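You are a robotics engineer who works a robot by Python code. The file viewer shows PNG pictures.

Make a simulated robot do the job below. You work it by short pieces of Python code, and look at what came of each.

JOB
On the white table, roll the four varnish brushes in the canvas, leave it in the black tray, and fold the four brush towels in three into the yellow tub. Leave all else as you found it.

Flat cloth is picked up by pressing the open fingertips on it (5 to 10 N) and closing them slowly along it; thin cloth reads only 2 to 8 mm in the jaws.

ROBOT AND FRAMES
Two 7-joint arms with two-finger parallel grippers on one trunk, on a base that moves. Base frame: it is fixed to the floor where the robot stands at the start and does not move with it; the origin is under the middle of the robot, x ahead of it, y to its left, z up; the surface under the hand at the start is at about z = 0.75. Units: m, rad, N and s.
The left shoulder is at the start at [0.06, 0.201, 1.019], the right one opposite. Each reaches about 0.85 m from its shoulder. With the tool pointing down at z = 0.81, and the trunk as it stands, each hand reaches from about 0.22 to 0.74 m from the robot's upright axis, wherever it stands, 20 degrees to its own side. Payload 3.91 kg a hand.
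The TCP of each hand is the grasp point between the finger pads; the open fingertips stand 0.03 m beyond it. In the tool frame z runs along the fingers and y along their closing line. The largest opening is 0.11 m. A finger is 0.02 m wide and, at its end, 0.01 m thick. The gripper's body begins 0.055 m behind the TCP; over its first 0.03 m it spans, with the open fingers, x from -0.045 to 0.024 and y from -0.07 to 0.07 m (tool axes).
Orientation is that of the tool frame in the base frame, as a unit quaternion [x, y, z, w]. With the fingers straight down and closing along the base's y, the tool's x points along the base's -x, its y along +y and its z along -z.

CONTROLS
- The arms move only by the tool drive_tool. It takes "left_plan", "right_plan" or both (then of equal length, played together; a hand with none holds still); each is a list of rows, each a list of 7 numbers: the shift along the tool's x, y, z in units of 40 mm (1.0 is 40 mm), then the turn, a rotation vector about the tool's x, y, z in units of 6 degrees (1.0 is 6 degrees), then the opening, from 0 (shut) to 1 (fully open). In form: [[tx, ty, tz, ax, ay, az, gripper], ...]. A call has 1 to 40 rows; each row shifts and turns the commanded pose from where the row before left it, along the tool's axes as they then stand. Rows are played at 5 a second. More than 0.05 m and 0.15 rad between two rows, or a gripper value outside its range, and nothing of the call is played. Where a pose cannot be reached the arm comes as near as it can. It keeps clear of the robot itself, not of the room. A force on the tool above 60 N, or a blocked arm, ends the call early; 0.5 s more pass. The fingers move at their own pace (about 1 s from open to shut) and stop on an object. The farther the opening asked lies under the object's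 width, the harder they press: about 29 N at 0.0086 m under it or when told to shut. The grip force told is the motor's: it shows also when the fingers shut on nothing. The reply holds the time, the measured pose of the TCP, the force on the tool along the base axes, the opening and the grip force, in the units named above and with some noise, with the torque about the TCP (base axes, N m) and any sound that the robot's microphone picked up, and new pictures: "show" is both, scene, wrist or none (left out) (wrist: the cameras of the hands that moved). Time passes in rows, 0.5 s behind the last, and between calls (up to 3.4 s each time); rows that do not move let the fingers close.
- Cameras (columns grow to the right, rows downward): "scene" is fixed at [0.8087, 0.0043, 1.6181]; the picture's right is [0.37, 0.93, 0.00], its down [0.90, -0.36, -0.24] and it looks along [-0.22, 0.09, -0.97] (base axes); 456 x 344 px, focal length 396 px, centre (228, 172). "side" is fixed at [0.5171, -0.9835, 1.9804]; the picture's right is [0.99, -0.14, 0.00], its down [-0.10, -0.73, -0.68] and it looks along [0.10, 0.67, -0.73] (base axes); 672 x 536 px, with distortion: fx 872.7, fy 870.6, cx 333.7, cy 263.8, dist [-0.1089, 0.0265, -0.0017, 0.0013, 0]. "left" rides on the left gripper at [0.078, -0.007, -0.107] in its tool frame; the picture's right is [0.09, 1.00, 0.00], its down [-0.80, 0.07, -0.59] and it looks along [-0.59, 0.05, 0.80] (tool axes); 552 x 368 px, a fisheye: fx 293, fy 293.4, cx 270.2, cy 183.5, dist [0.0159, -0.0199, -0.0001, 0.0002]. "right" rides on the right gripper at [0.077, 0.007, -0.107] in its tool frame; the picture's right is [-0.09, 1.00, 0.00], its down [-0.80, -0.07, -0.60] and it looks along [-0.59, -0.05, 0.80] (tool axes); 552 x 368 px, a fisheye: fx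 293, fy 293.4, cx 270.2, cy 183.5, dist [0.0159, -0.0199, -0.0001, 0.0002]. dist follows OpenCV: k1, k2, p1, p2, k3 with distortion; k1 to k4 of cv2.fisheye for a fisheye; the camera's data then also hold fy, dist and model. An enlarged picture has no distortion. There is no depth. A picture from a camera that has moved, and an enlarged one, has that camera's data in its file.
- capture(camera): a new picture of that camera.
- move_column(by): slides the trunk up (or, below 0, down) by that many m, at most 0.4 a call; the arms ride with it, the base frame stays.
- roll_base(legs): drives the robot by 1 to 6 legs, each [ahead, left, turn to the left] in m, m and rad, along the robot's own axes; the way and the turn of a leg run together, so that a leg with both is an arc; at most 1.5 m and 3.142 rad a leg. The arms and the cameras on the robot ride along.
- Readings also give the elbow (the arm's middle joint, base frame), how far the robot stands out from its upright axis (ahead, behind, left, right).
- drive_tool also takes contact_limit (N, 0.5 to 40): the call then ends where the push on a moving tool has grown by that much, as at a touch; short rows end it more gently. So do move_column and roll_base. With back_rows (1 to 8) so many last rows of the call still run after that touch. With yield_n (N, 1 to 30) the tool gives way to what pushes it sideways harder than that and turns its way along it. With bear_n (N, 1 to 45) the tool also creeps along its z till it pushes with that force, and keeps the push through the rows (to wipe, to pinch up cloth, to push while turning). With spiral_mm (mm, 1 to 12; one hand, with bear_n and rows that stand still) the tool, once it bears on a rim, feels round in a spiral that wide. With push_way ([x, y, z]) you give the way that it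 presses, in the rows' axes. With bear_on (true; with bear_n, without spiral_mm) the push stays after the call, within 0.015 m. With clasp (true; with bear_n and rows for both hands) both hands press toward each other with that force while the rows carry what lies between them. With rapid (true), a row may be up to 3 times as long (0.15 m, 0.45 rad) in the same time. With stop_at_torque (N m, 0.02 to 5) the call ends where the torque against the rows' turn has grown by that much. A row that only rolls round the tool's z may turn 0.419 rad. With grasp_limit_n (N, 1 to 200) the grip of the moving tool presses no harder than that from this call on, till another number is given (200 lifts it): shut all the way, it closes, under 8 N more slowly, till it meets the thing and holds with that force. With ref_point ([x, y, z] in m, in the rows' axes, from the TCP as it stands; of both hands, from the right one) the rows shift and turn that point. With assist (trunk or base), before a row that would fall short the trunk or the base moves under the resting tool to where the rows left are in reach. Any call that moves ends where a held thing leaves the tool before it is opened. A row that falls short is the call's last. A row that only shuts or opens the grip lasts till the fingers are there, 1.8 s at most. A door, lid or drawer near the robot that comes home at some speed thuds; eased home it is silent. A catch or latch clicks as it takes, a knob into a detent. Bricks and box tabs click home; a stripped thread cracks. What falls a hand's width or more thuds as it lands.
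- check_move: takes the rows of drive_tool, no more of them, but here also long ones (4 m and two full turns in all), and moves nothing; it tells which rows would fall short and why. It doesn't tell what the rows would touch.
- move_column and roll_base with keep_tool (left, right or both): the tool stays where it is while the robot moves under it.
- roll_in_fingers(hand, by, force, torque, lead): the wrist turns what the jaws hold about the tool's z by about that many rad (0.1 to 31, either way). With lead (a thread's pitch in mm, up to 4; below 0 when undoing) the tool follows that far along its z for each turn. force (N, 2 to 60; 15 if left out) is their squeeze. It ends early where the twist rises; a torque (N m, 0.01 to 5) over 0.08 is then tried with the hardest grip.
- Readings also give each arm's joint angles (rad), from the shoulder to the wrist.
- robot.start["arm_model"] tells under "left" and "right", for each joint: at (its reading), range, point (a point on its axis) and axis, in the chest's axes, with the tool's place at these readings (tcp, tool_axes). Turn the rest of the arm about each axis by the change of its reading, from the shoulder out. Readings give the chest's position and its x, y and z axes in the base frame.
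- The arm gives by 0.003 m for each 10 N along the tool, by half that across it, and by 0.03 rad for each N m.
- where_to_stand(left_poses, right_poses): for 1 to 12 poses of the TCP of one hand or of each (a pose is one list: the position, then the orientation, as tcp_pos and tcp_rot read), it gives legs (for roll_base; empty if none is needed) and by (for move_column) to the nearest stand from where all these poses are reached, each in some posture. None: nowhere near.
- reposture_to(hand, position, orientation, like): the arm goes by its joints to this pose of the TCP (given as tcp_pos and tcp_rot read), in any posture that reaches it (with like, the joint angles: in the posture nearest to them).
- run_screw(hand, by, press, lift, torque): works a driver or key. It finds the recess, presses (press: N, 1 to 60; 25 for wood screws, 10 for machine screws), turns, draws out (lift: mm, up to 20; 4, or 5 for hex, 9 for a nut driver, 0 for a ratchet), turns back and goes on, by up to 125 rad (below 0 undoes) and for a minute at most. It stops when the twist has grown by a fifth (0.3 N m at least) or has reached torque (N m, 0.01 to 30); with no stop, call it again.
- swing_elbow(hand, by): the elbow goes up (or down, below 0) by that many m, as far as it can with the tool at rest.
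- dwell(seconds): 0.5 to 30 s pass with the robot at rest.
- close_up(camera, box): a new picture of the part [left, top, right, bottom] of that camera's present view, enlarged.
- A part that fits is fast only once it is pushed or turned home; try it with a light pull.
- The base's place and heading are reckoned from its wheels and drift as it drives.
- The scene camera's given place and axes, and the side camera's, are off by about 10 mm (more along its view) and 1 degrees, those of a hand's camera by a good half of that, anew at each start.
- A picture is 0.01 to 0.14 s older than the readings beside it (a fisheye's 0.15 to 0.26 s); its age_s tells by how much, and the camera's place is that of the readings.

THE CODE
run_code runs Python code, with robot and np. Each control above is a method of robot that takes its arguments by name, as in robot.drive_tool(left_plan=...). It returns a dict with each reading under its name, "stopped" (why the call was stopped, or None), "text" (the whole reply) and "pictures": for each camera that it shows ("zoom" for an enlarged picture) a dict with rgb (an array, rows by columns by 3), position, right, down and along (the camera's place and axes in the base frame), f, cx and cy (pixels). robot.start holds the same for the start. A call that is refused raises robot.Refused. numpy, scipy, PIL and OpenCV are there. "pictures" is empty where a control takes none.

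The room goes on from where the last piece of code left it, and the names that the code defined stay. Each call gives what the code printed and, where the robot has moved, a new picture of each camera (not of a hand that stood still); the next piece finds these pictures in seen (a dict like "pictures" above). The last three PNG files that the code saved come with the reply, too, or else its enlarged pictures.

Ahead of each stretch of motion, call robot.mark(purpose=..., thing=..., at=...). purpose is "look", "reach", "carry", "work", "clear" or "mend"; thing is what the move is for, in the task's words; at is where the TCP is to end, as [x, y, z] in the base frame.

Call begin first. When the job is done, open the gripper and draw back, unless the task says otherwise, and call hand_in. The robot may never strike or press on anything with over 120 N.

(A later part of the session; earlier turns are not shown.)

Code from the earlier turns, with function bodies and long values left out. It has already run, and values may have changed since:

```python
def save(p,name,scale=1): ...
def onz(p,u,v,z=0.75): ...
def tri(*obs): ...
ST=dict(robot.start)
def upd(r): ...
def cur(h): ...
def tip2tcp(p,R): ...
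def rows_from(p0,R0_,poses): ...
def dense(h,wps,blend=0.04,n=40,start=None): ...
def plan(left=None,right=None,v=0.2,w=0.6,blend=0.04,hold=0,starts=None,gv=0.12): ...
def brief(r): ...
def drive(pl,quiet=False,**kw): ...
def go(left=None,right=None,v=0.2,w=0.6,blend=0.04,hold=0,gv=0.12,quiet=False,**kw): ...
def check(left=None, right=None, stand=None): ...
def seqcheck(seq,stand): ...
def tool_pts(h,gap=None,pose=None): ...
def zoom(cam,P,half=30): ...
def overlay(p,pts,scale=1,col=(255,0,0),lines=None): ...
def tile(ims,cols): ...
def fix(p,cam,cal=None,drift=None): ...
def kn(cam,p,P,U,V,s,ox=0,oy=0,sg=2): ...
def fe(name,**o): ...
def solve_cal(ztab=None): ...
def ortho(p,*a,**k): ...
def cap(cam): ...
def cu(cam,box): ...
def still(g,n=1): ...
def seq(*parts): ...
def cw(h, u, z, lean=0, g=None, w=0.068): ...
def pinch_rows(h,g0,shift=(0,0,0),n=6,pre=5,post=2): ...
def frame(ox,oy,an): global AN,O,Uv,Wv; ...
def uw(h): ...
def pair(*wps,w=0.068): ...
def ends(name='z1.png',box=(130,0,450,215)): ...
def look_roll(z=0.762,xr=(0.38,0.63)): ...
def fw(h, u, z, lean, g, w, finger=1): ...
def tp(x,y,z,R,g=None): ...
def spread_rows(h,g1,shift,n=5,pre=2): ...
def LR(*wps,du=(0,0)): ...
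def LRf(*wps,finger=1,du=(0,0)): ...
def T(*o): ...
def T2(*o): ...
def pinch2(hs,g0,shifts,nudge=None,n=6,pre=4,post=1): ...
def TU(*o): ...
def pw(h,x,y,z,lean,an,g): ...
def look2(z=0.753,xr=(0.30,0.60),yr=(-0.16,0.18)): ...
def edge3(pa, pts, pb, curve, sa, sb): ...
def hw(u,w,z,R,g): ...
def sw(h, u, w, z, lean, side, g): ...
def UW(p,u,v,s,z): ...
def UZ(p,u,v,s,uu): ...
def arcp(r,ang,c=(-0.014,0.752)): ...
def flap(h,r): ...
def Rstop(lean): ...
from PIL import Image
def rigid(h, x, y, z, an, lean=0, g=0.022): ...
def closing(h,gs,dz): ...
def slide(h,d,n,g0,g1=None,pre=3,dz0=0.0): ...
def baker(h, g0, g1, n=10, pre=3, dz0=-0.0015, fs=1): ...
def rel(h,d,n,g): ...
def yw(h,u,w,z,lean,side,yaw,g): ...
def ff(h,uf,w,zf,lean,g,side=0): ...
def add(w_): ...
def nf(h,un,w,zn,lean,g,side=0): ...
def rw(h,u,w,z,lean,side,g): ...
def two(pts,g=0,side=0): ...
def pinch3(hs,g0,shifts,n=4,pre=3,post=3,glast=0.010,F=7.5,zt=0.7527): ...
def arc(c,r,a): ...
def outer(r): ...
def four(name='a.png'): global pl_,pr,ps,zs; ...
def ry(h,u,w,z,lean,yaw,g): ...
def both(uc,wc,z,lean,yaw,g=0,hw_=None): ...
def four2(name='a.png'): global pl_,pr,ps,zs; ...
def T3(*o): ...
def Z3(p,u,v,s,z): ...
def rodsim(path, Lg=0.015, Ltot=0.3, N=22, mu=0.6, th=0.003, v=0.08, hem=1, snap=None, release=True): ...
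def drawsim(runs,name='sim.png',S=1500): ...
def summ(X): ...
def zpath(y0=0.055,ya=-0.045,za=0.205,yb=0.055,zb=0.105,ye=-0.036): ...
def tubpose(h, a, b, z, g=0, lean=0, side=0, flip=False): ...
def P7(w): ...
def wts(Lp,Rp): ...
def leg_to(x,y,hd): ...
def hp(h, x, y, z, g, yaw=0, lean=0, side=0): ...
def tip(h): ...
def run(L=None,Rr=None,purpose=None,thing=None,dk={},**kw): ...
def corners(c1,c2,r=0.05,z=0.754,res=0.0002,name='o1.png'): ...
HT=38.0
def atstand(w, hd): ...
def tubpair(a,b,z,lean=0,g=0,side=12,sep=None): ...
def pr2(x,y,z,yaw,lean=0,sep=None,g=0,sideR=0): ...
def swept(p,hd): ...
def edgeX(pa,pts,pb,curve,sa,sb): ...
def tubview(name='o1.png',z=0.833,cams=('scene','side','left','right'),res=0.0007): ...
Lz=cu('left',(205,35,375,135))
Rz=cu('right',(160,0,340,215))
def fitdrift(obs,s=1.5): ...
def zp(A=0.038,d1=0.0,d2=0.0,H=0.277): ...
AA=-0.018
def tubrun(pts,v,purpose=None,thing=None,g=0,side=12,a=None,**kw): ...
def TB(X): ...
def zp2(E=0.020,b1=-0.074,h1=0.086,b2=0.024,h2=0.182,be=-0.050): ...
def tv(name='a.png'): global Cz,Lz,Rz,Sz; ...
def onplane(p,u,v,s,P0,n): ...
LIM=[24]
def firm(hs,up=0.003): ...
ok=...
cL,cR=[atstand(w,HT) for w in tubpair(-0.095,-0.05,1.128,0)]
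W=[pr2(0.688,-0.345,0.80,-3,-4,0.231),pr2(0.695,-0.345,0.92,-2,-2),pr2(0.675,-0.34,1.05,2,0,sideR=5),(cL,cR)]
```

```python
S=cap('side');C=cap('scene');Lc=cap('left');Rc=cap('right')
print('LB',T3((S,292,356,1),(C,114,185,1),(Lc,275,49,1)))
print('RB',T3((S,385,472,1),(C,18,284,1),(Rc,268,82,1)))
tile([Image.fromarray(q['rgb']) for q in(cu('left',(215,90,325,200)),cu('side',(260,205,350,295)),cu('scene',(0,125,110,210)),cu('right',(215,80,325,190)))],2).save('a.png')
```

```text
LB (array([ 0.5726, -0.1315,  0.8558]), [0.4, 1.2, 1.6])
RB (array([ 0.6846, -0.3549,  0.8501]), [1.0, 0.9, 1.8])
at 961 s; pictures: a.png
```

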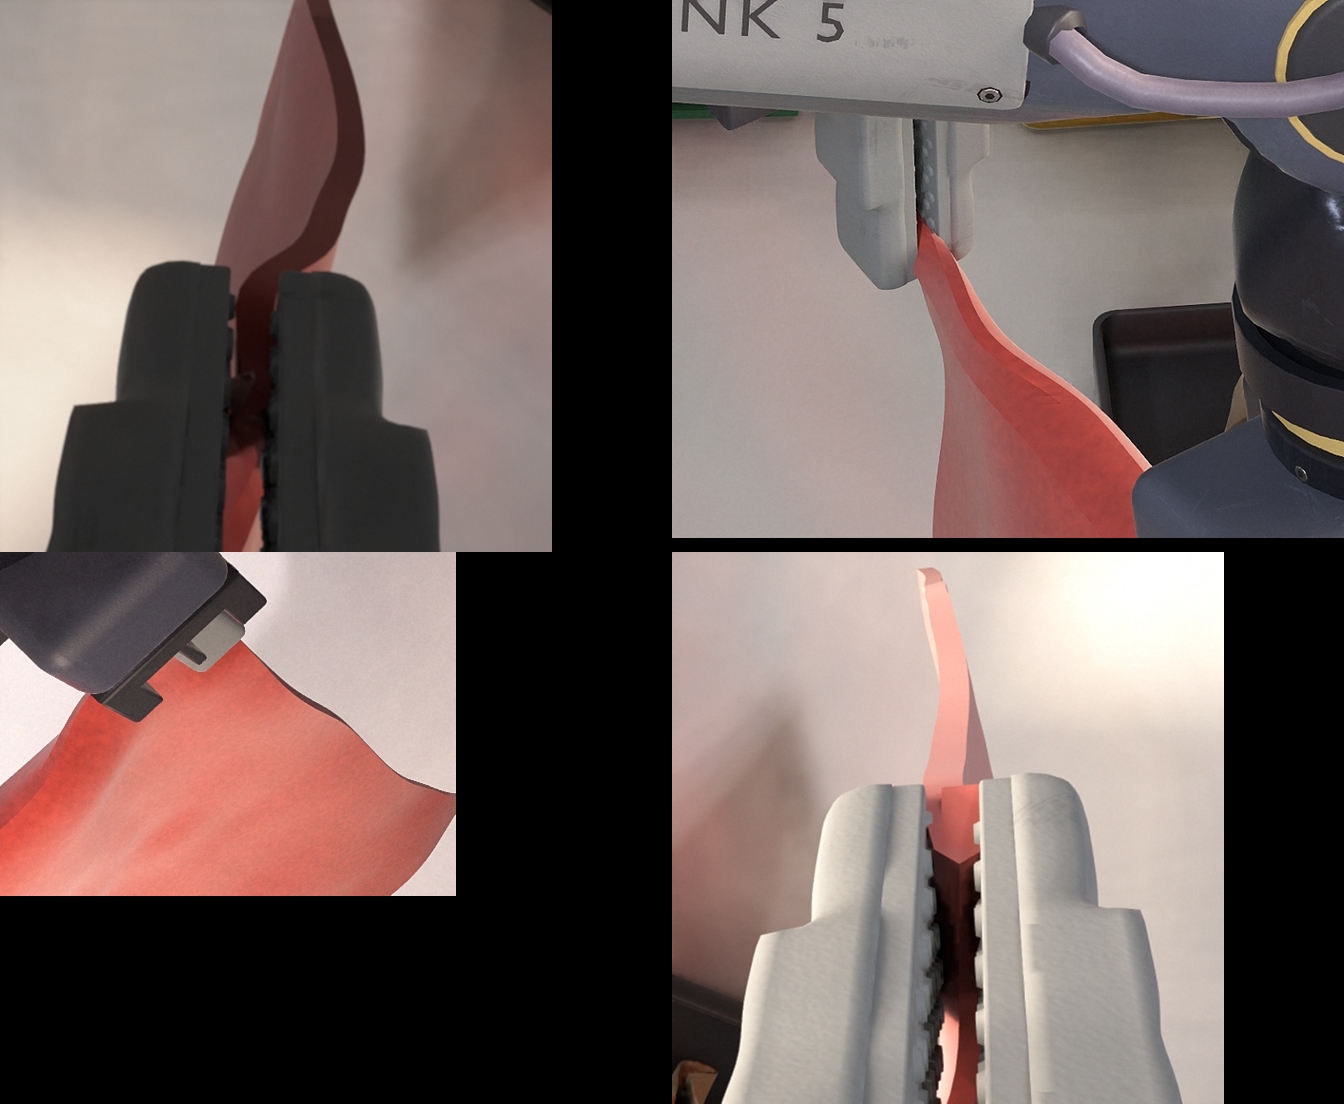

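```python
robot.mark(purpose='carry',thing='red brush towel',at=[0.597,0.315,1.158])
r=upd(robot.roll_base(legs=[[0,0,float(np.radians(HT)-ST['robot x, y, heading'][2])]]));brief(r);print(tip('left'),tip('right'))
tv()
```

```text
t=963.6 stopped=None
 left p=[0.6031, 0.3107, 1.1559] F=[0.5, 0.5, 0.0] gap=0.0040 gf=29.3 j=[-1.14, 0.83, -0.7, 1.31, 0.21, 1.35, -0.18]
 right p=[0.8255, 0.3028, 1.1545] F=[-0.4, -0.1, -0.4] gap=0.0042 gf=29.3 j=[-0.01, 0.67, 0.27, 1.11, -0.69, 1.36, -2.12]
 base [0.214, 0.11, 0.662] chest z 1.137
[0.6029 0.3106 1.1259] [0.8318 0.3026 1.1252]
at 964 s; pictures: scene, right, left, side, a.png
```

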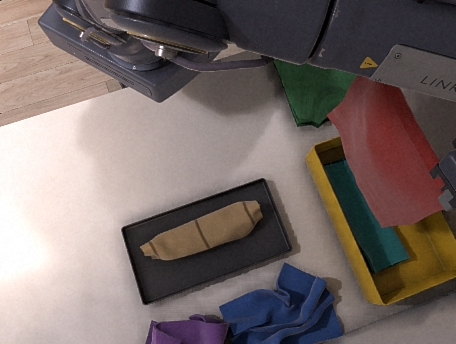

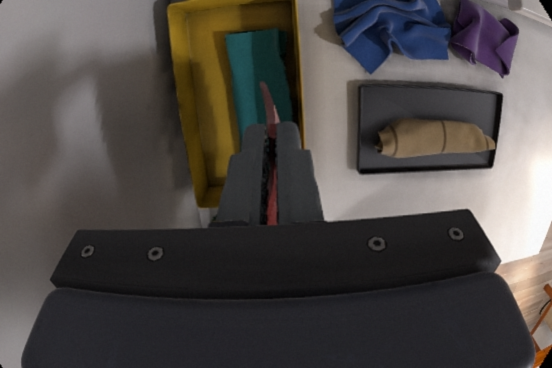

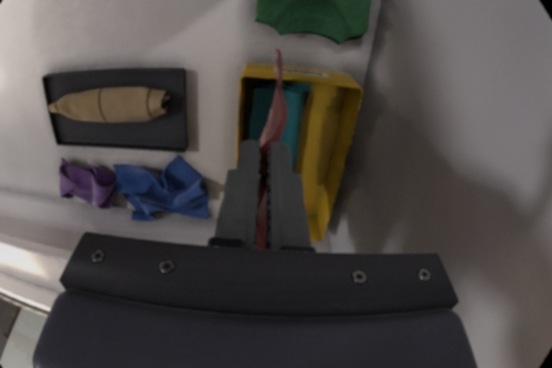

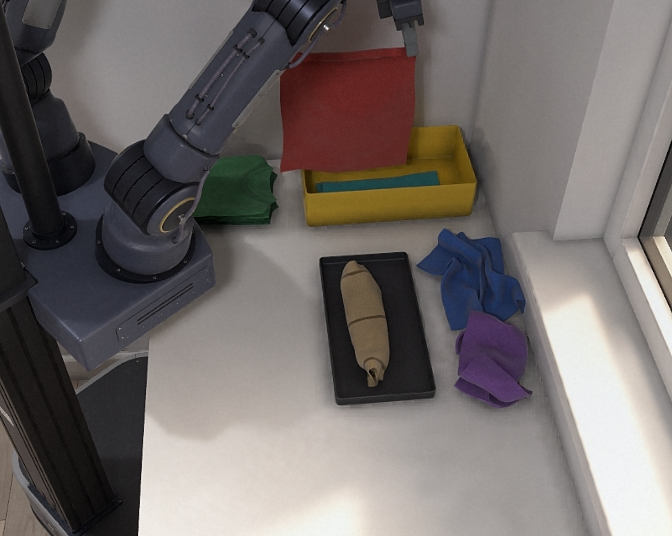

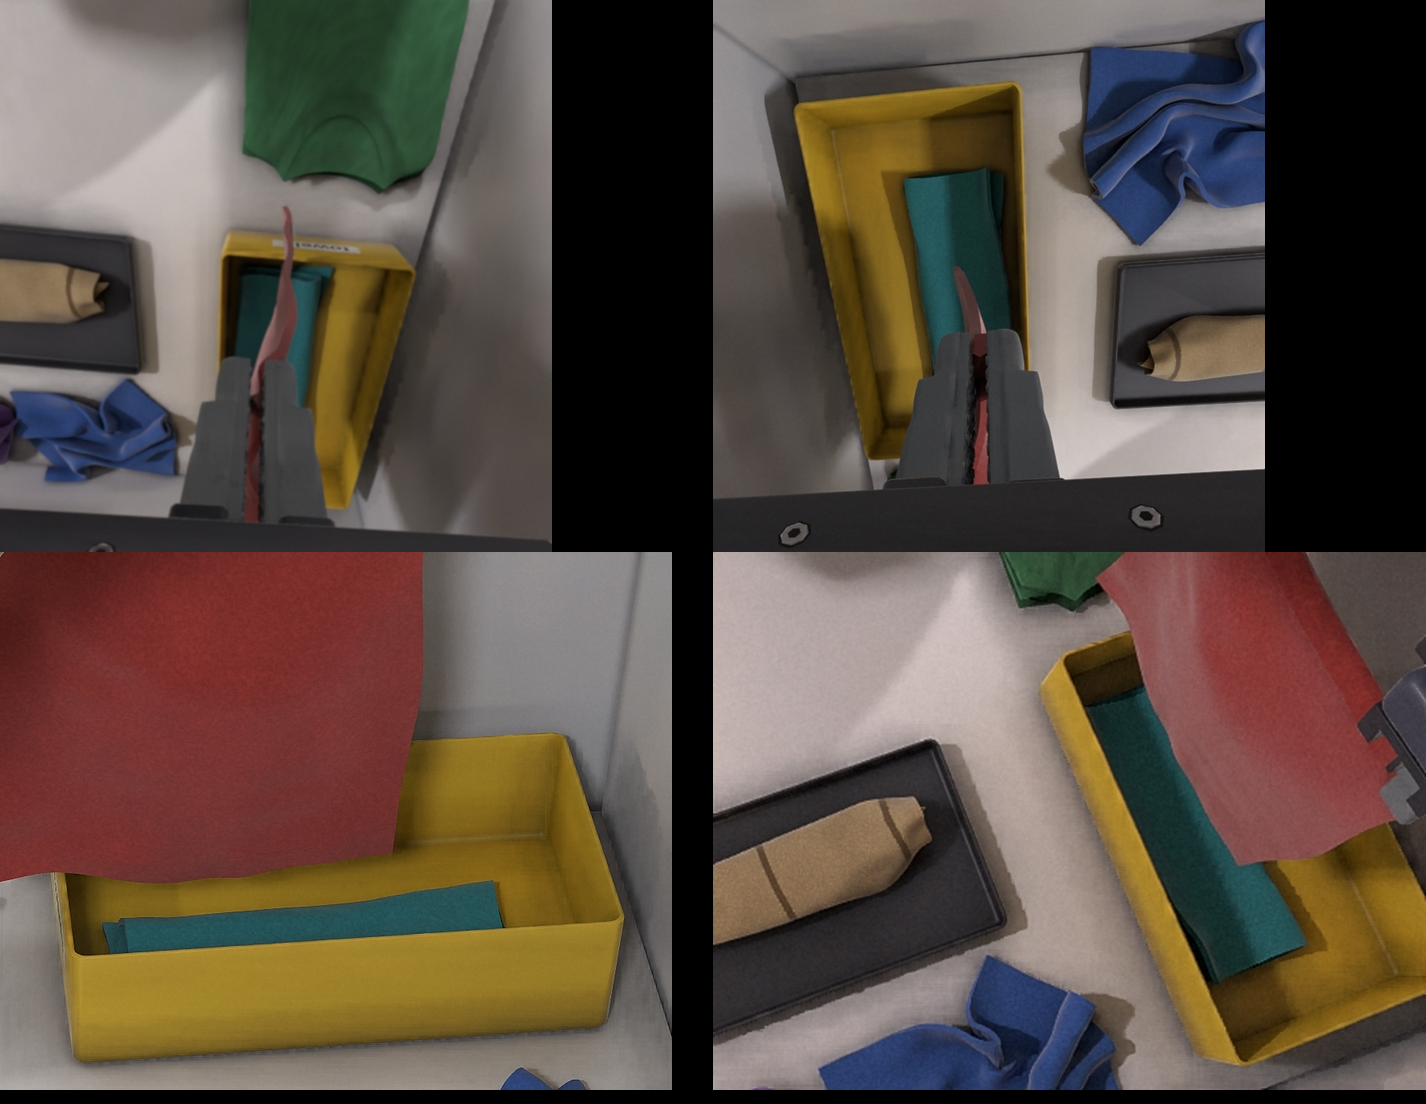

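```python
print('nr',TB(onz(Lz,219,255,0.834)),'nl',TB(onz(Lz,416,270,0.834)),'fl',TB(onz(Rz,793-713,102,0.834)),'fr',TB(onz(Rz,1023-713,83,0.834)),'nl2',TB(onz(Rz,869-713,461,0.834)))
k=713/456
x,e=T3((Rz,905-713,179,1),(Sz,494,881-552,1),(Cz,1305-713,947-552,k));print('teal far fold2',TB(x),e)
x,e=T3((Lz,333,268,1),(Sz,102,922-552,1));print('teal near edge',TB(x),e)
x,e=T3((Rz,988-713,168,1),(Cz,1222-713,981-552,k));print('teal far hem',TB(x),e)
```

```text
nr [-0.1693 -0.0941  0.834 ] nl [-0.1712  0.097   0.834 ] fl [0.172  0.0933 0.834 ] fr [ 0.167  -0.0981  0.834 ] nl2 [-0.1717  0.0952  0.834 ]
teal far fold2 [0.1136 0.0169 0.7765] [1.0, 1.9, 1.5]
teal near edge [-0.1418  0.0308  0.753 ] [1.0, 1.7]
teal far hem [ 0.1126 -0.0653  0.7918] [1.6, 1.2]
at 964 s; pictures: none, as the robot has not moved
```

```python
SEP=0.2325;ZS=0.771;H=0.276
W=[tubpair(-0.045,-0.02,1.13,5),tubpair(AA,0.012,1.12,10),tubpair(AA,0.030,ZS+H+0.02,12)]
run([w[0] for w in W],[w[1] for w in W],'carry','red brush towel',v=[0.09,0.07,0.06],w=0.4,blend=0.02,hold=3,dk=dict(quiet=True))
print(ST['left_mean force'],ST['right_mean force'])
tv()
```

```text
tips [0.6788 0.3932 1.0677] [0.9111 0.3875 1.0665] rows 15
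[1.34, 0.16, -0.11] [-1.37, -0.29, -0.07]
at 969 s; pictures: scene, right, left, side, a.png
```

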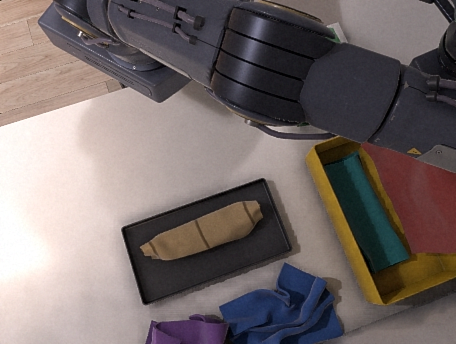

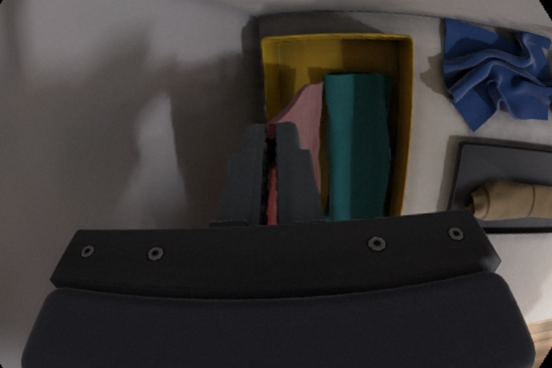

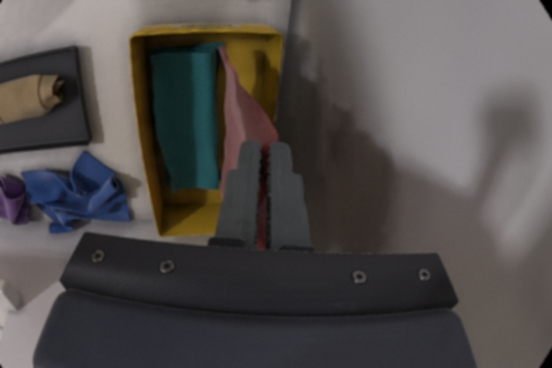

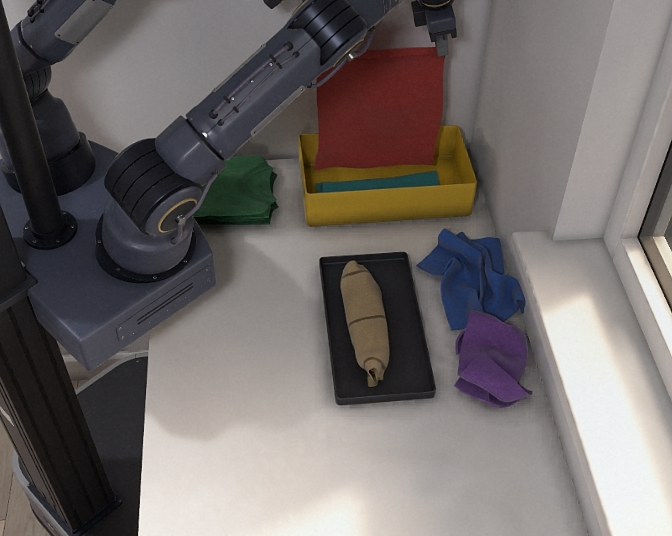

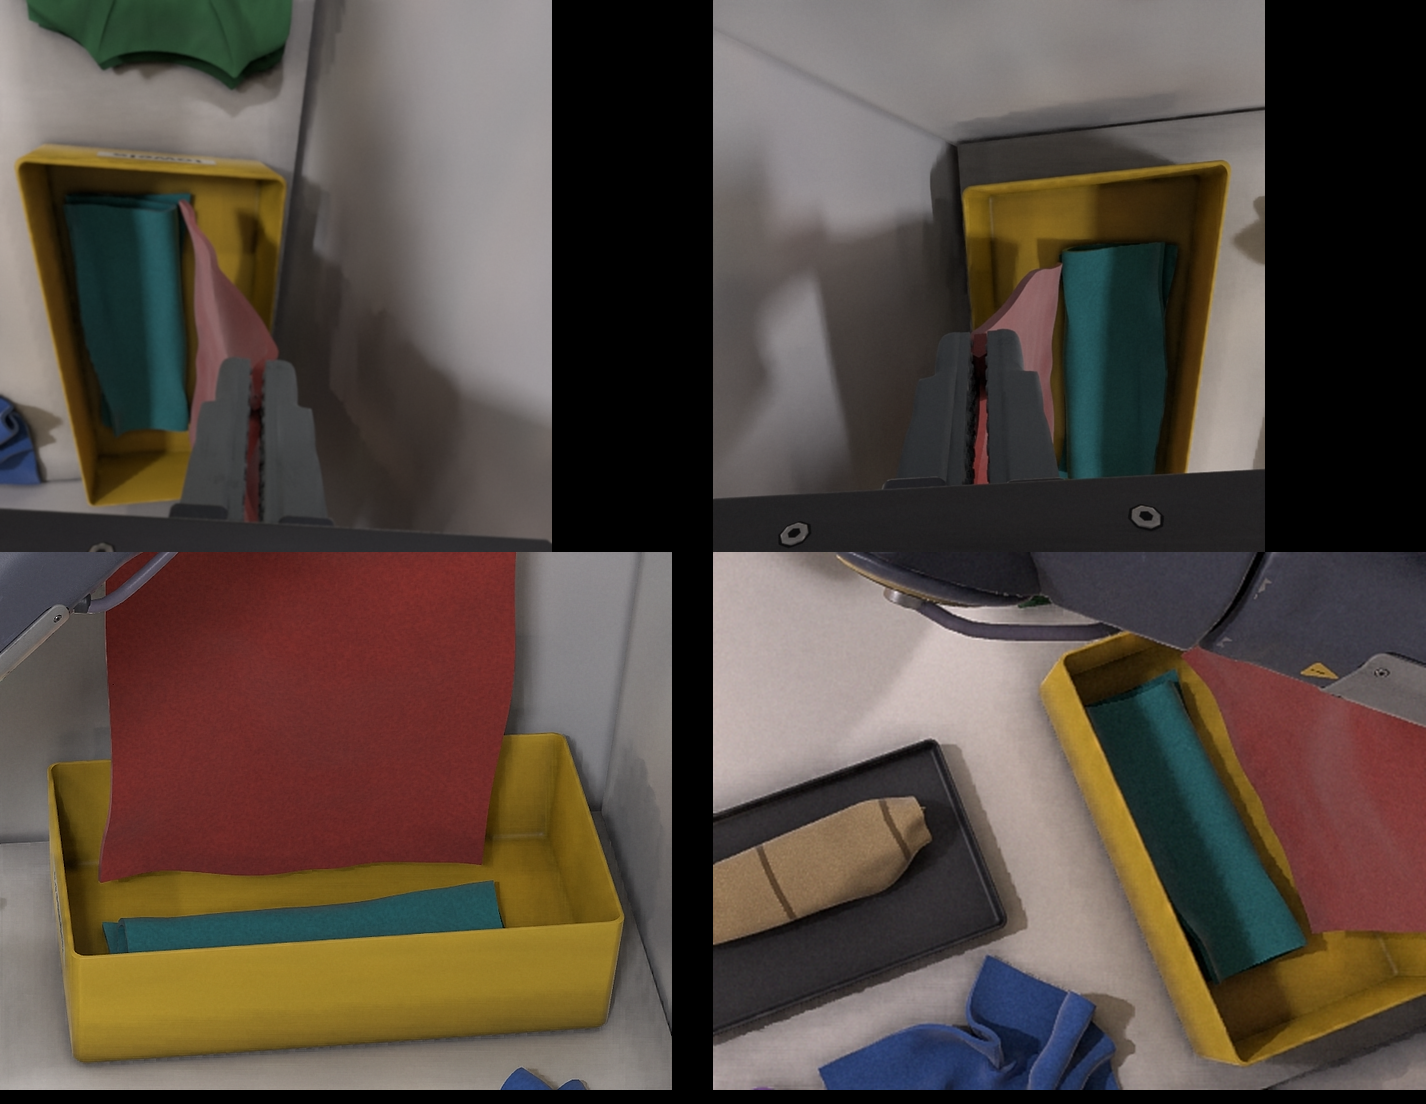

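```python
ZS=0.769
tubrun([(0.029,ZS+H+0.001,12),(0.008,ZS+H-0.008,10),(-0.022,ZS+H-0.032,6),(-0.058,ZS+H-0.070,0)],[0.05,0.06,0.07,0.07],'work','red brush towel',blend=0.008,hold=2)
tv()
```

```text
t=972.9 stopped=None
 left p=[0.6759, 0.3051, 1.0037] F=[2.0, 0.5, -0.1] gap=0.0040 gf=28.8 j=[-0.96, 1.17, -0.57, 1.18, 0.27, 1.11, -0.18]
 right p=[0.9025, 0.2986, 1.0045] F=[-1.3, -0.3, -0.1] gap=0.0042 gf=28.9 j=[0.13, 0.96, 0.2, 1.01, -0.73, 1.1, -2.2]
 base [0.214, 0.1099, 0.66] chest z 1.138
 left joints allow a turn about the tool's z of: [3.316, -3.491] | right joints allow a turn about the tool's z of: [5.76, -0.873]
tips [0.6759 0.3052 0.9737] [0.9088 0.2986 0.9752] rows 13
at 973 s; pictures: scene, right, left, side, a.png
```

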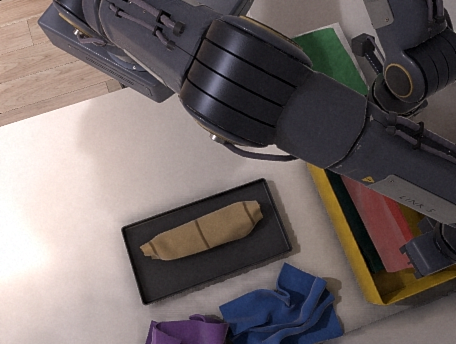

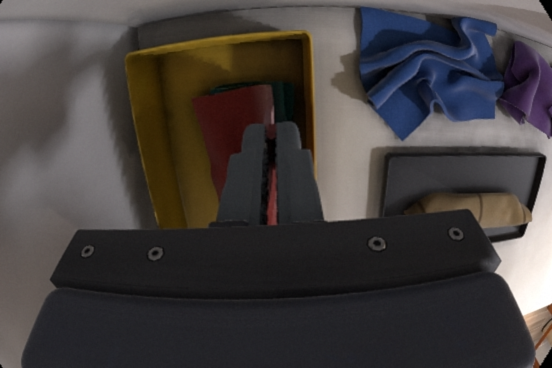

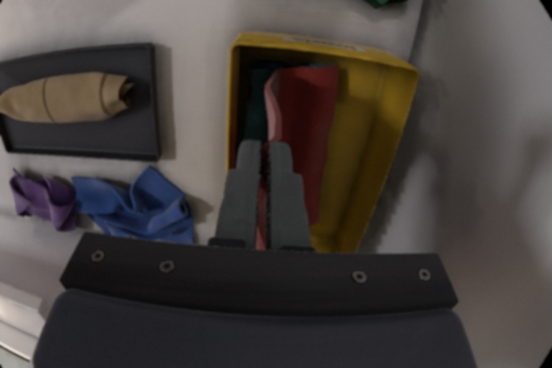

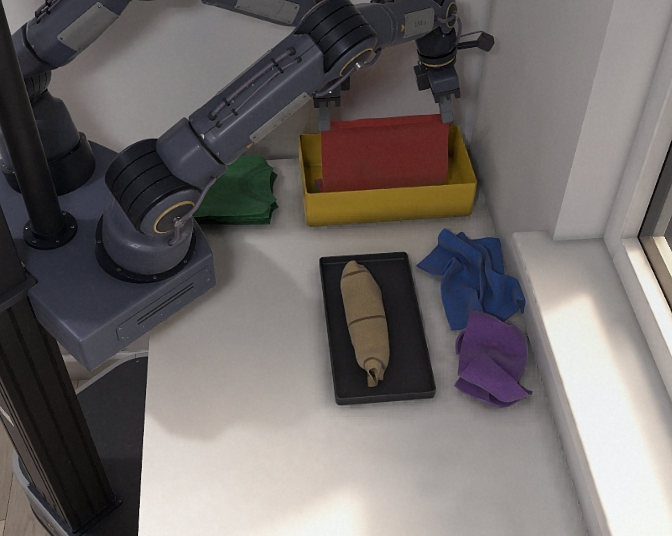

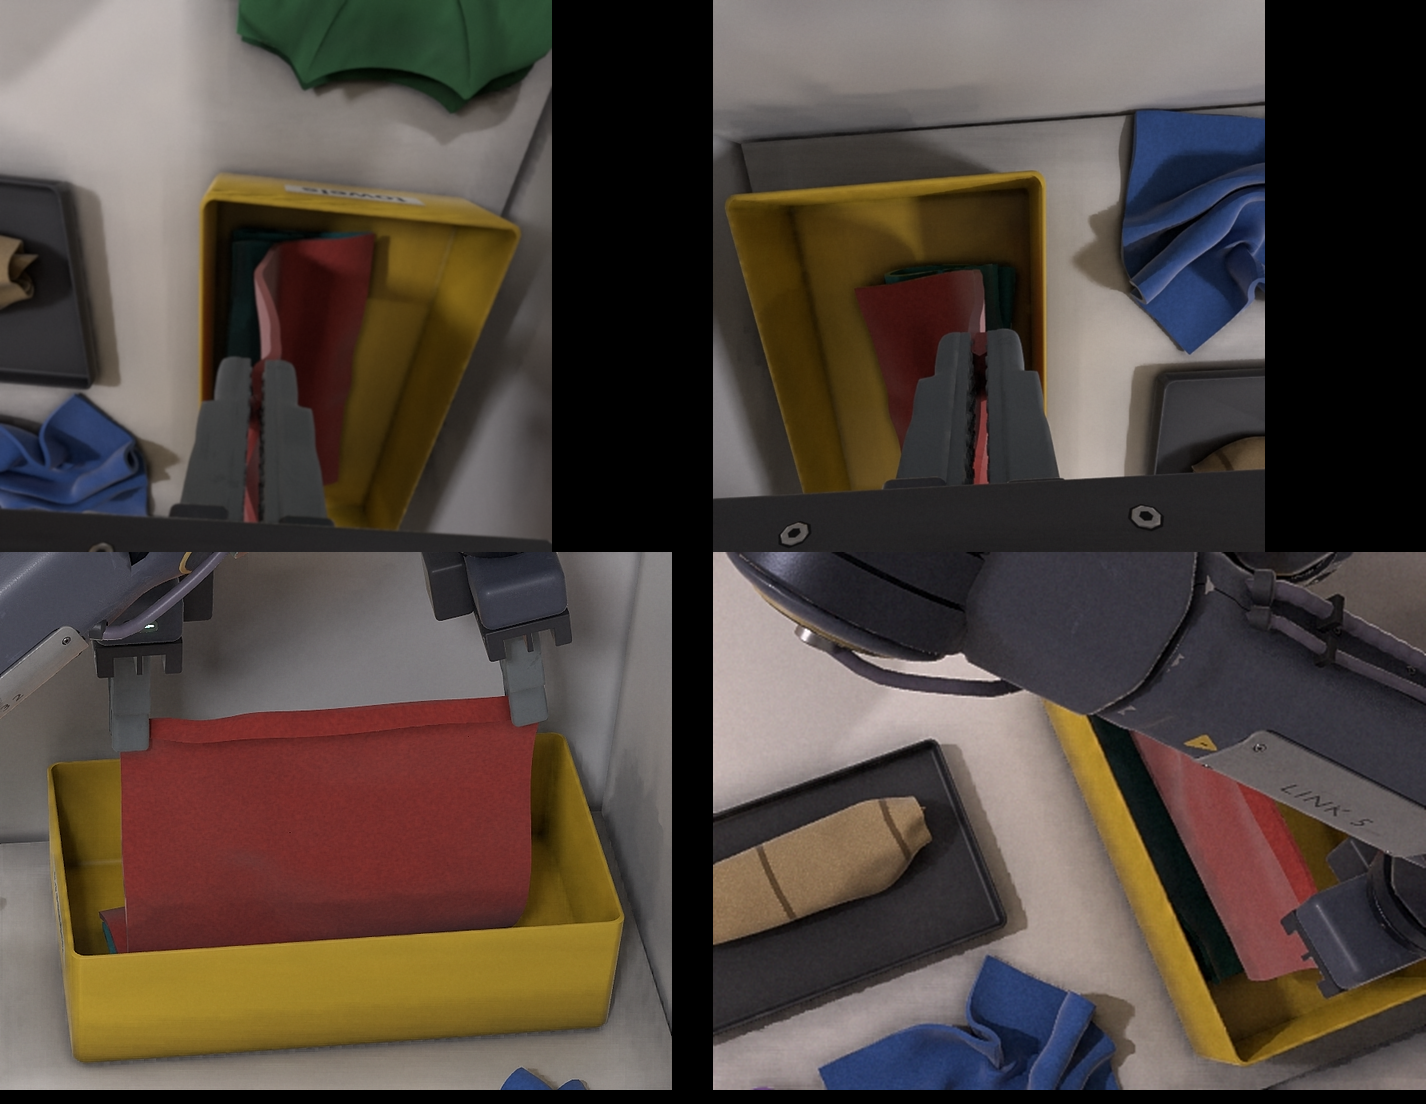

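```python
x,e=T3((Lz,373,235,1),(Sz,99,910-552,1));print('near corner',TB(x),e)
x,e=T3((Lz,338,483,1),(Rz,857-713,289,1));print('far corner',TB(x),e)
print([TB(onz(Lz,u,v,0.772)).tolist() for u,v in[(373,235),(367,305),(350,372),(338,483),(275,247)]])
print([TB(onz(Rz,u-713,v,0.772)).tolist() for u,v in[(857,289),(883,365),(890,420),(975,270)]])
```

```text
near corner [-0.1437  0.0245  0.7693] [0.9, 1.0]
far corner [0.1051 0.0437 0.7739] [0.5, 0.7]
[[-0.145, 0.0238, 0.772], [-0.0921, 0.0313, 0.772], [-0.0297, 0.0301, 0.772], [0.1071, 0.0448, 0.772], [-0.1305, -0.0471, 0.772]]
[[0.1049, 0.0437, 0.772], [0.0426, 0.0337, 0.772], [-0.0078, 0.0359, 0.772], [0.1119, -0.0493, 0.772]]
at 973 s; pictures: none, as the robot has not moved
```

```python
E=0.033
tubrun([(E-0.092,ZS+H-0.083,0),(E-0.079,ZS+H-0.096,0),(E-0.051,ZS+H-0.118,3),(E+0.004,ZS+H-0.176,10)],[0.05,0.05,0.07,0.07],'work','red brush towel',blend=0.006,hold=2)
tv()
```

```text
t=976.4 stopped=None
 left p=[0.6798, 0.3955, 0.8986] F=[1.1, 0.3, 0.3] gap=0.0040 gf=29.1 j=[-0.84, 1.36, -0.63, 1.17, 0.22, 0.87, -0.24]
 right p=[0.9054, 0.3892, 0.8975] F=[-0.9, -0.3, 0.1] gap=0.0042 gf=29.2 j=[0.1, 1.27, 0.23, 0.78, -0.72, 0.9, -2.15]
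 base [0.214, 0.1099, 0.66] chest z 1.137
 left joints allow a turn about the tool's z of: [3.316, -3.665] | right joints allow a turn about the tool's z of: [5.585, -0.873]
tips [0.6801 0.4006 0.869 ] [0.9119 0.3939 0.8686] rows 15
at 976 s; pictures: scene, right, left, side, a.png
```

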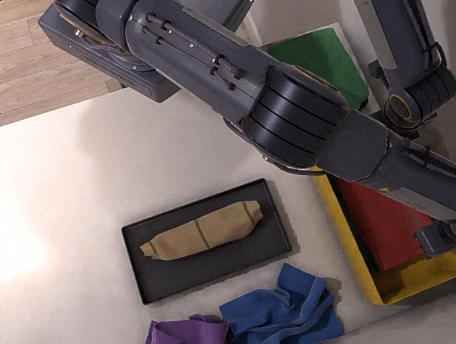

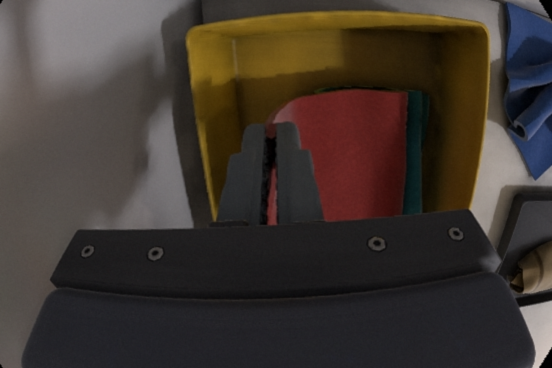

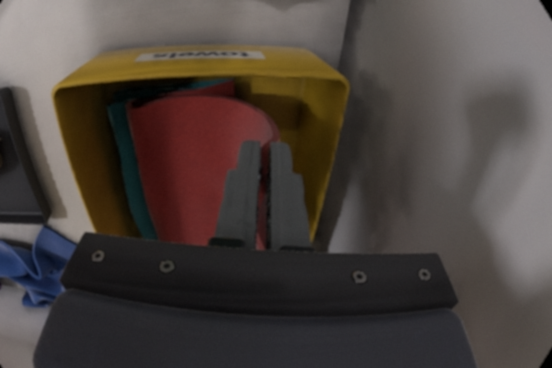

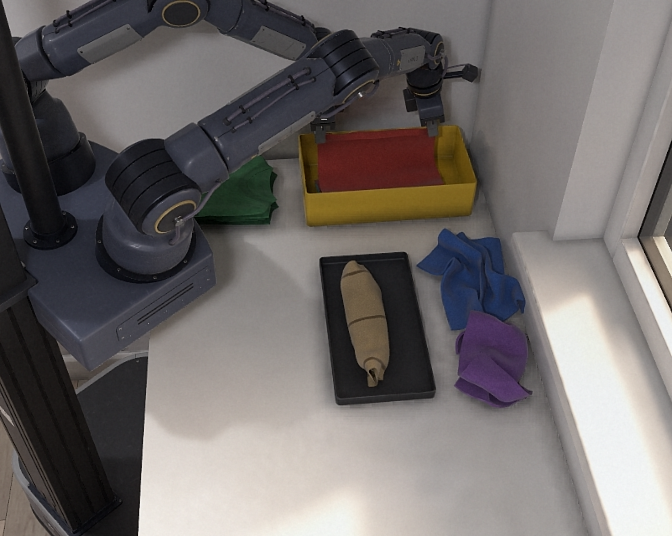

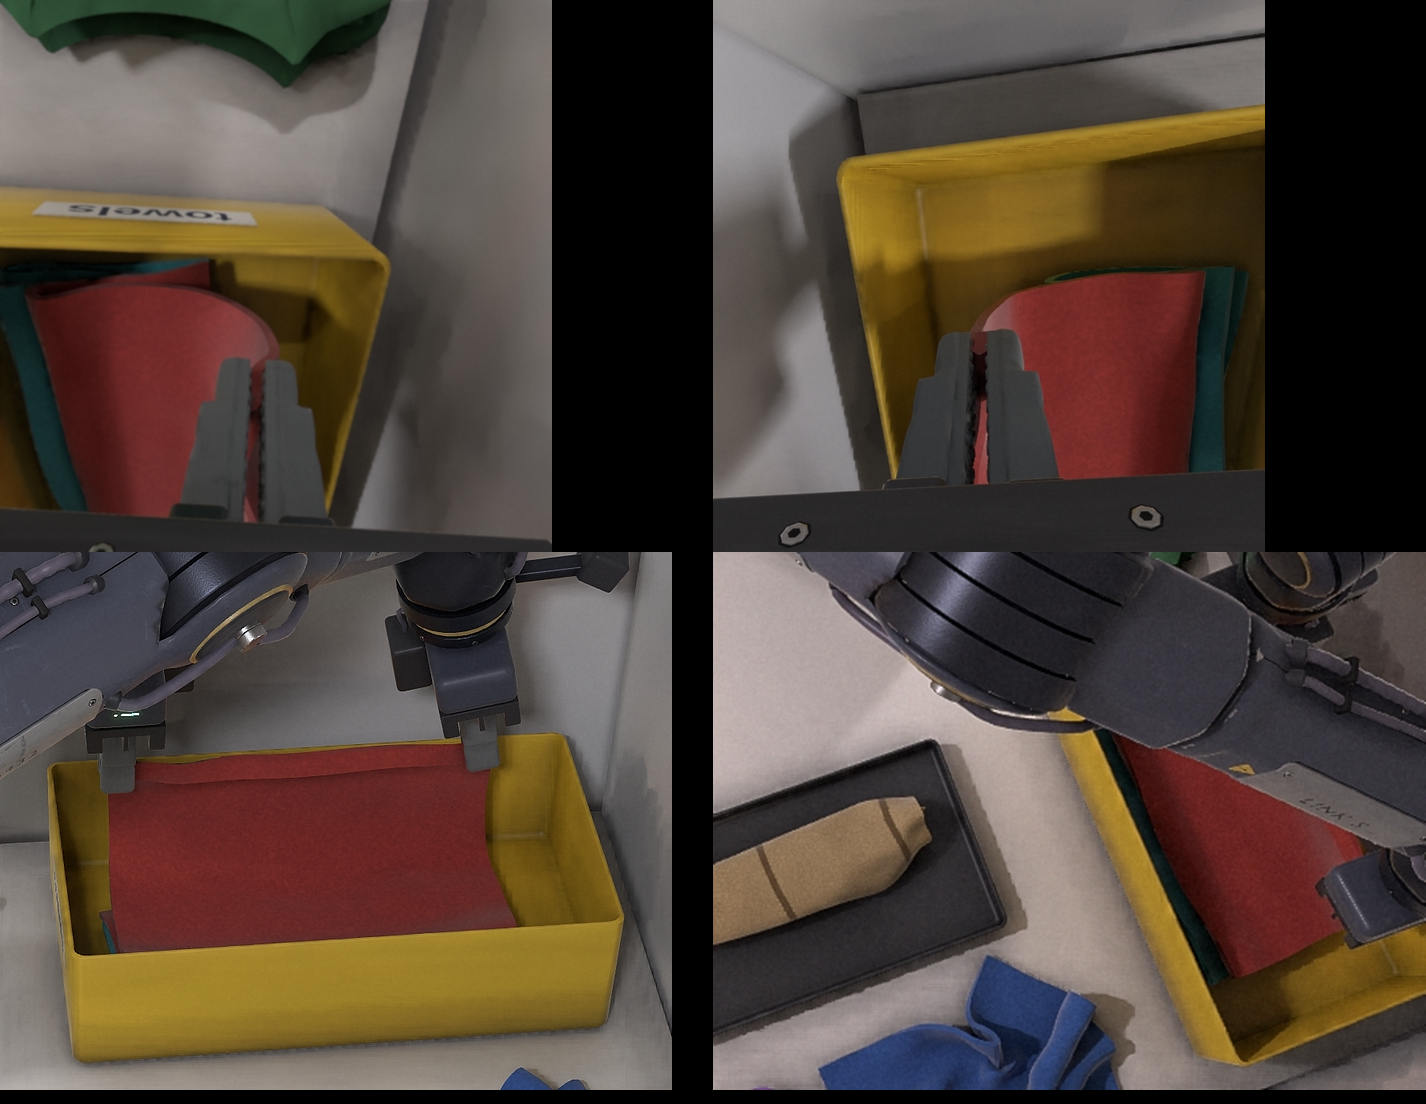

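```python
x,e=T3((Rz,1204-713,272,1),(Cz,1232-713,976-552,k));print('far fold1',TB(x),e)
for z in(0.775,0.785): print(z,[TB(onz(Lz,u,v,z)).tolist() for u,v in[(27,293),(55,400),(86,510)]],[TB(onz(Rz,u-713,v,z)).tolist() for u,v in[(1204,272),(1196,370),(1189,470)]])
save(cu('right',(270,60,470,160)),'b.png',2)
```

```text
far fold1 [ 0.1127 -0.0529  0.7819] [2.4, 0.8]
0.775 [[-0.1294, -0.0642, 0.775], [-0.065, -0.0638, 0.775], [0.0306, -0.0619, 0.775]] [[0.1128, -0.055, 0.775], [0.0635, -0.0566, 0.775], [0.0028, -0.0592, 0.775]]
0.785 [[-0.1333, -0.0609, 0.785], [-0.0717, -0.0606, 0.785], [0.0197, -0.0587, 0.785]] [[0.114, -0.0524, 0.785], [0.0668, -0.0539, 0.785], [0.0087, -0.0564, 0.785]]
at 976 s; pictures: b.png
```

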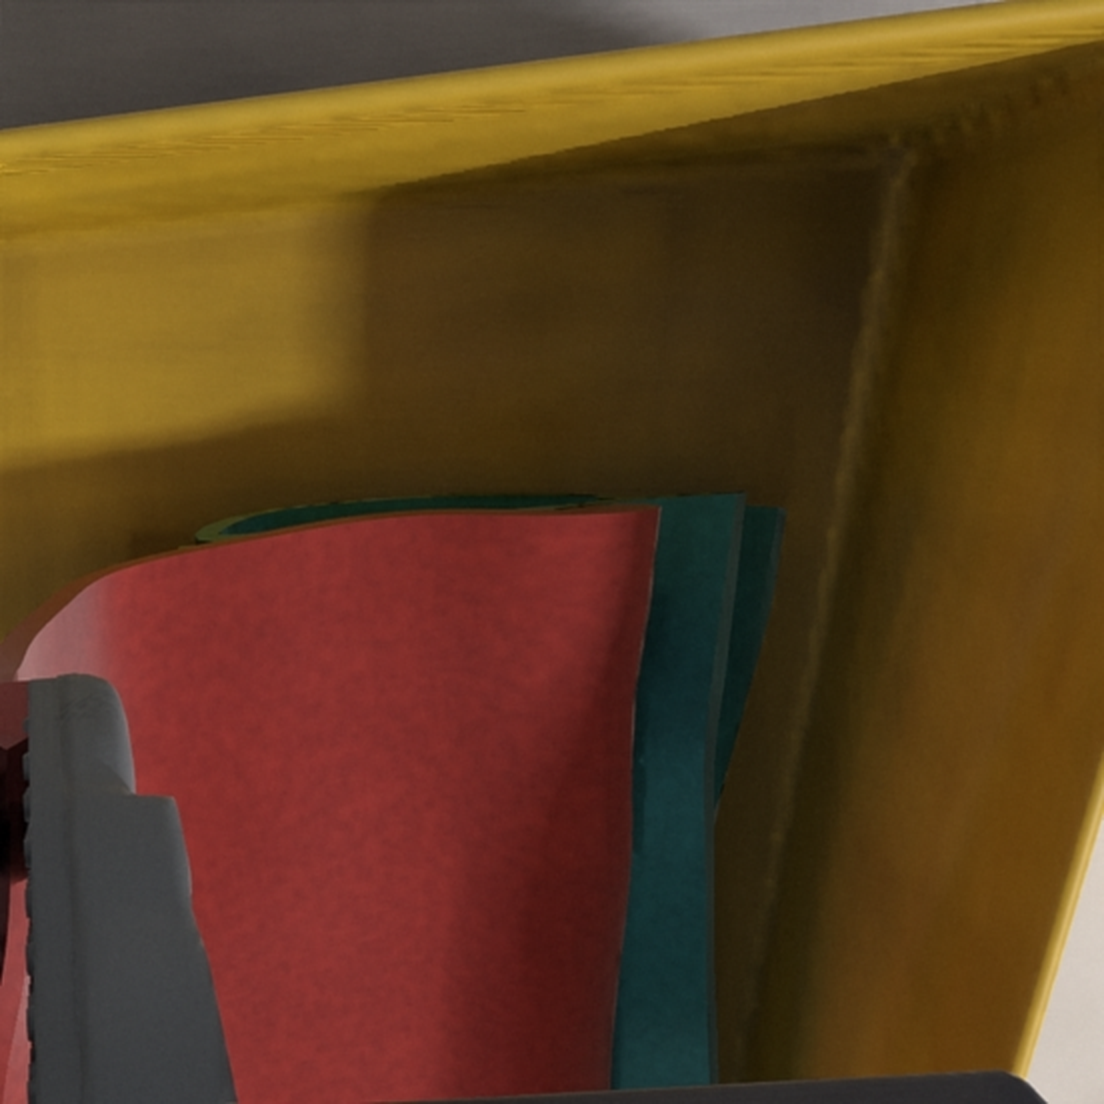

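```python
tubrun([(0.040,ZS+0.091,10),(0.028,ZS+0.078,9),(-0.001,ZS+0.055,6),(-0.037,ZS+0.022,4)],[0.05,0.05,0.06,0.05],'work','red brush towel',blend=0.006,hold=2)
tv()
```

```text
t=979.3 stopped=None
 left p=[0.6761, 0.3246, 0.8214] F=[1.6, 0.7, 0.2] gap=0.0040 gf=28.7 j=[-0.86, 1.52, -0.54, 1.13, 0.3, 0.8, -0.19]
 right p=[0.9025, 0.3183, 0.8199] F=[-1.3, -0.1, 0.2] gap=0.0042 gf=29.6 j=[0.2, 1.29, 0.15, 0.93, -0.77, 0.77, -2.14]
 base [0.214, 0.1099, 0.66] chest z 1.137
 left joints allow a turn about the tool's z of: [3.491, -3.491] | right joints allow a turn about the tool's z of: [5.76, -0.873]
tips [0.676  0.3268 0.7915] [0.9087 0.3204 0.7906] rows 14
at 979 s; pictures: scene, right, left, side, a.png
```

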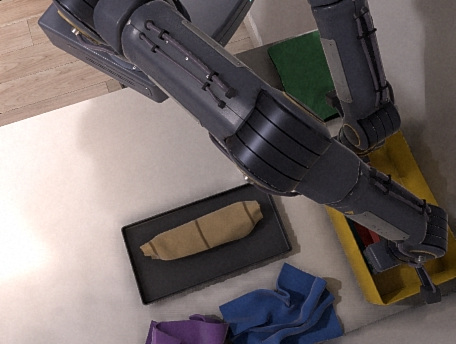

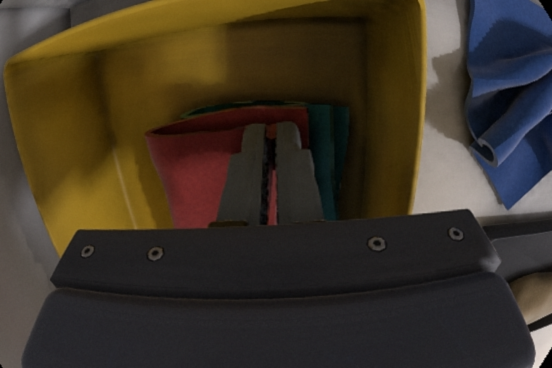

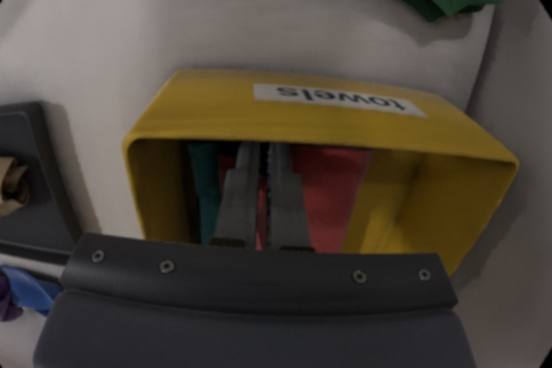

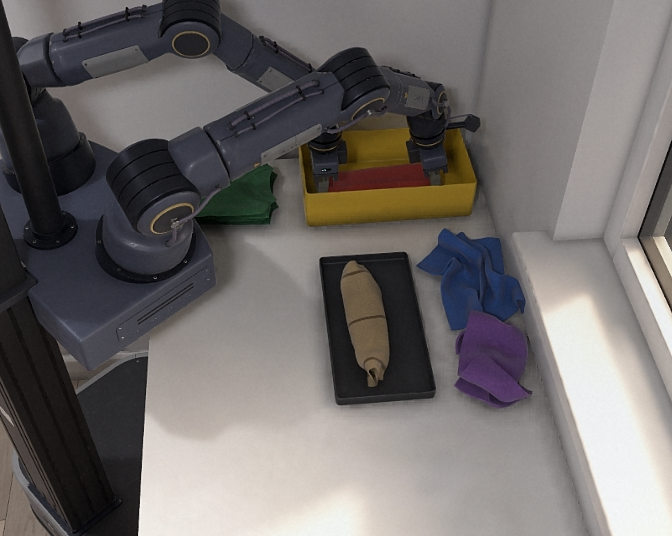

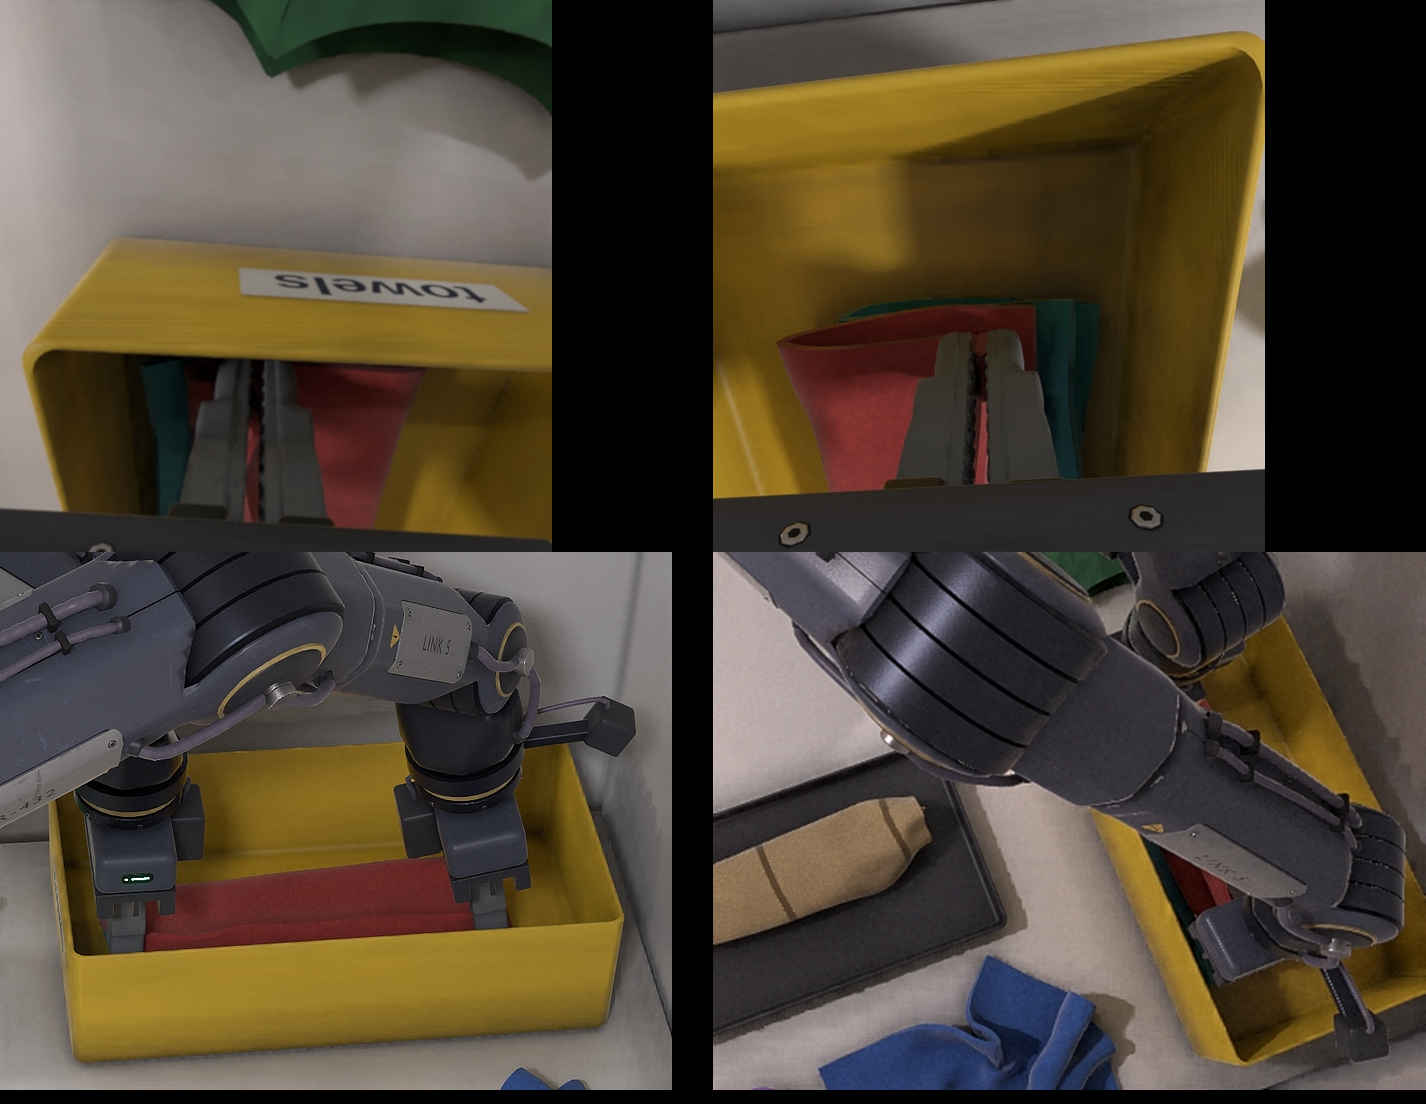

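```python
print('fold2',[TB(onz(Rz,u-713,v,0.785)).tolist() for u,v in[(779,343),(810,410),(830,485)]],[TB(onz(Lz,u,v,0.785)).tolist() for u,v in[(425,372),(376,525)]])
W=[tubpair(AA,-0.041,ZS+0.022,3,0.013),tubpair(AA,-0.050,ZS+0.022,1,0.034),tubpair(AA,-0.050,ZS+0.035,0,0.034),tubpair(AA,-0.045,ZS+0.07,0,0.036)]
run([w[0] for w in W],[w[1] for w in W],'clear','red brush towel',v=[0.03,0.03,0.04,0.08],gv=0.035,blend=0.003,hold=1)
tv()
```

```text
fold2 [[0.107, 0.0398, 0.785], [0.0797, 0.0345, 0.785], [0.0446, 0.0343, 0.785]] [[-0.1384, 0.0292, 0.785], [-0.0487, 0.0309, 0.785]]
t=981.9 stopped=None
 left p=[0.6764, 0.3187, 0.8681] F=[0.1, 0.2, 0.4] gap=0.0340 gf=0.0 j=[-0.85, 1.4, -0.5, 1.18, 0.3, 0.86, -0.22]
 right p=[0.9033, 0.3133, 0.8693] F=[0.2, -0.2, -0.1] gap=0.0342 gf=0.1 j=[0.15, 1.21, 0.13, 0.94, -0.76, 0.91, -2.15]
 base [0.214, 0.1099, 0.66] chest z 1.137
 left joints allow a turn about the tool's z of: [3.316, -3.665] | right joints allow a turn about the tool's z of: [5.585, -0.873]
tips [0.6763 0.3187 0.8381] [0.9094 0.3132 0.8399] rows 11
at 982 s; pictures: scene, right, left, side, a.png
```

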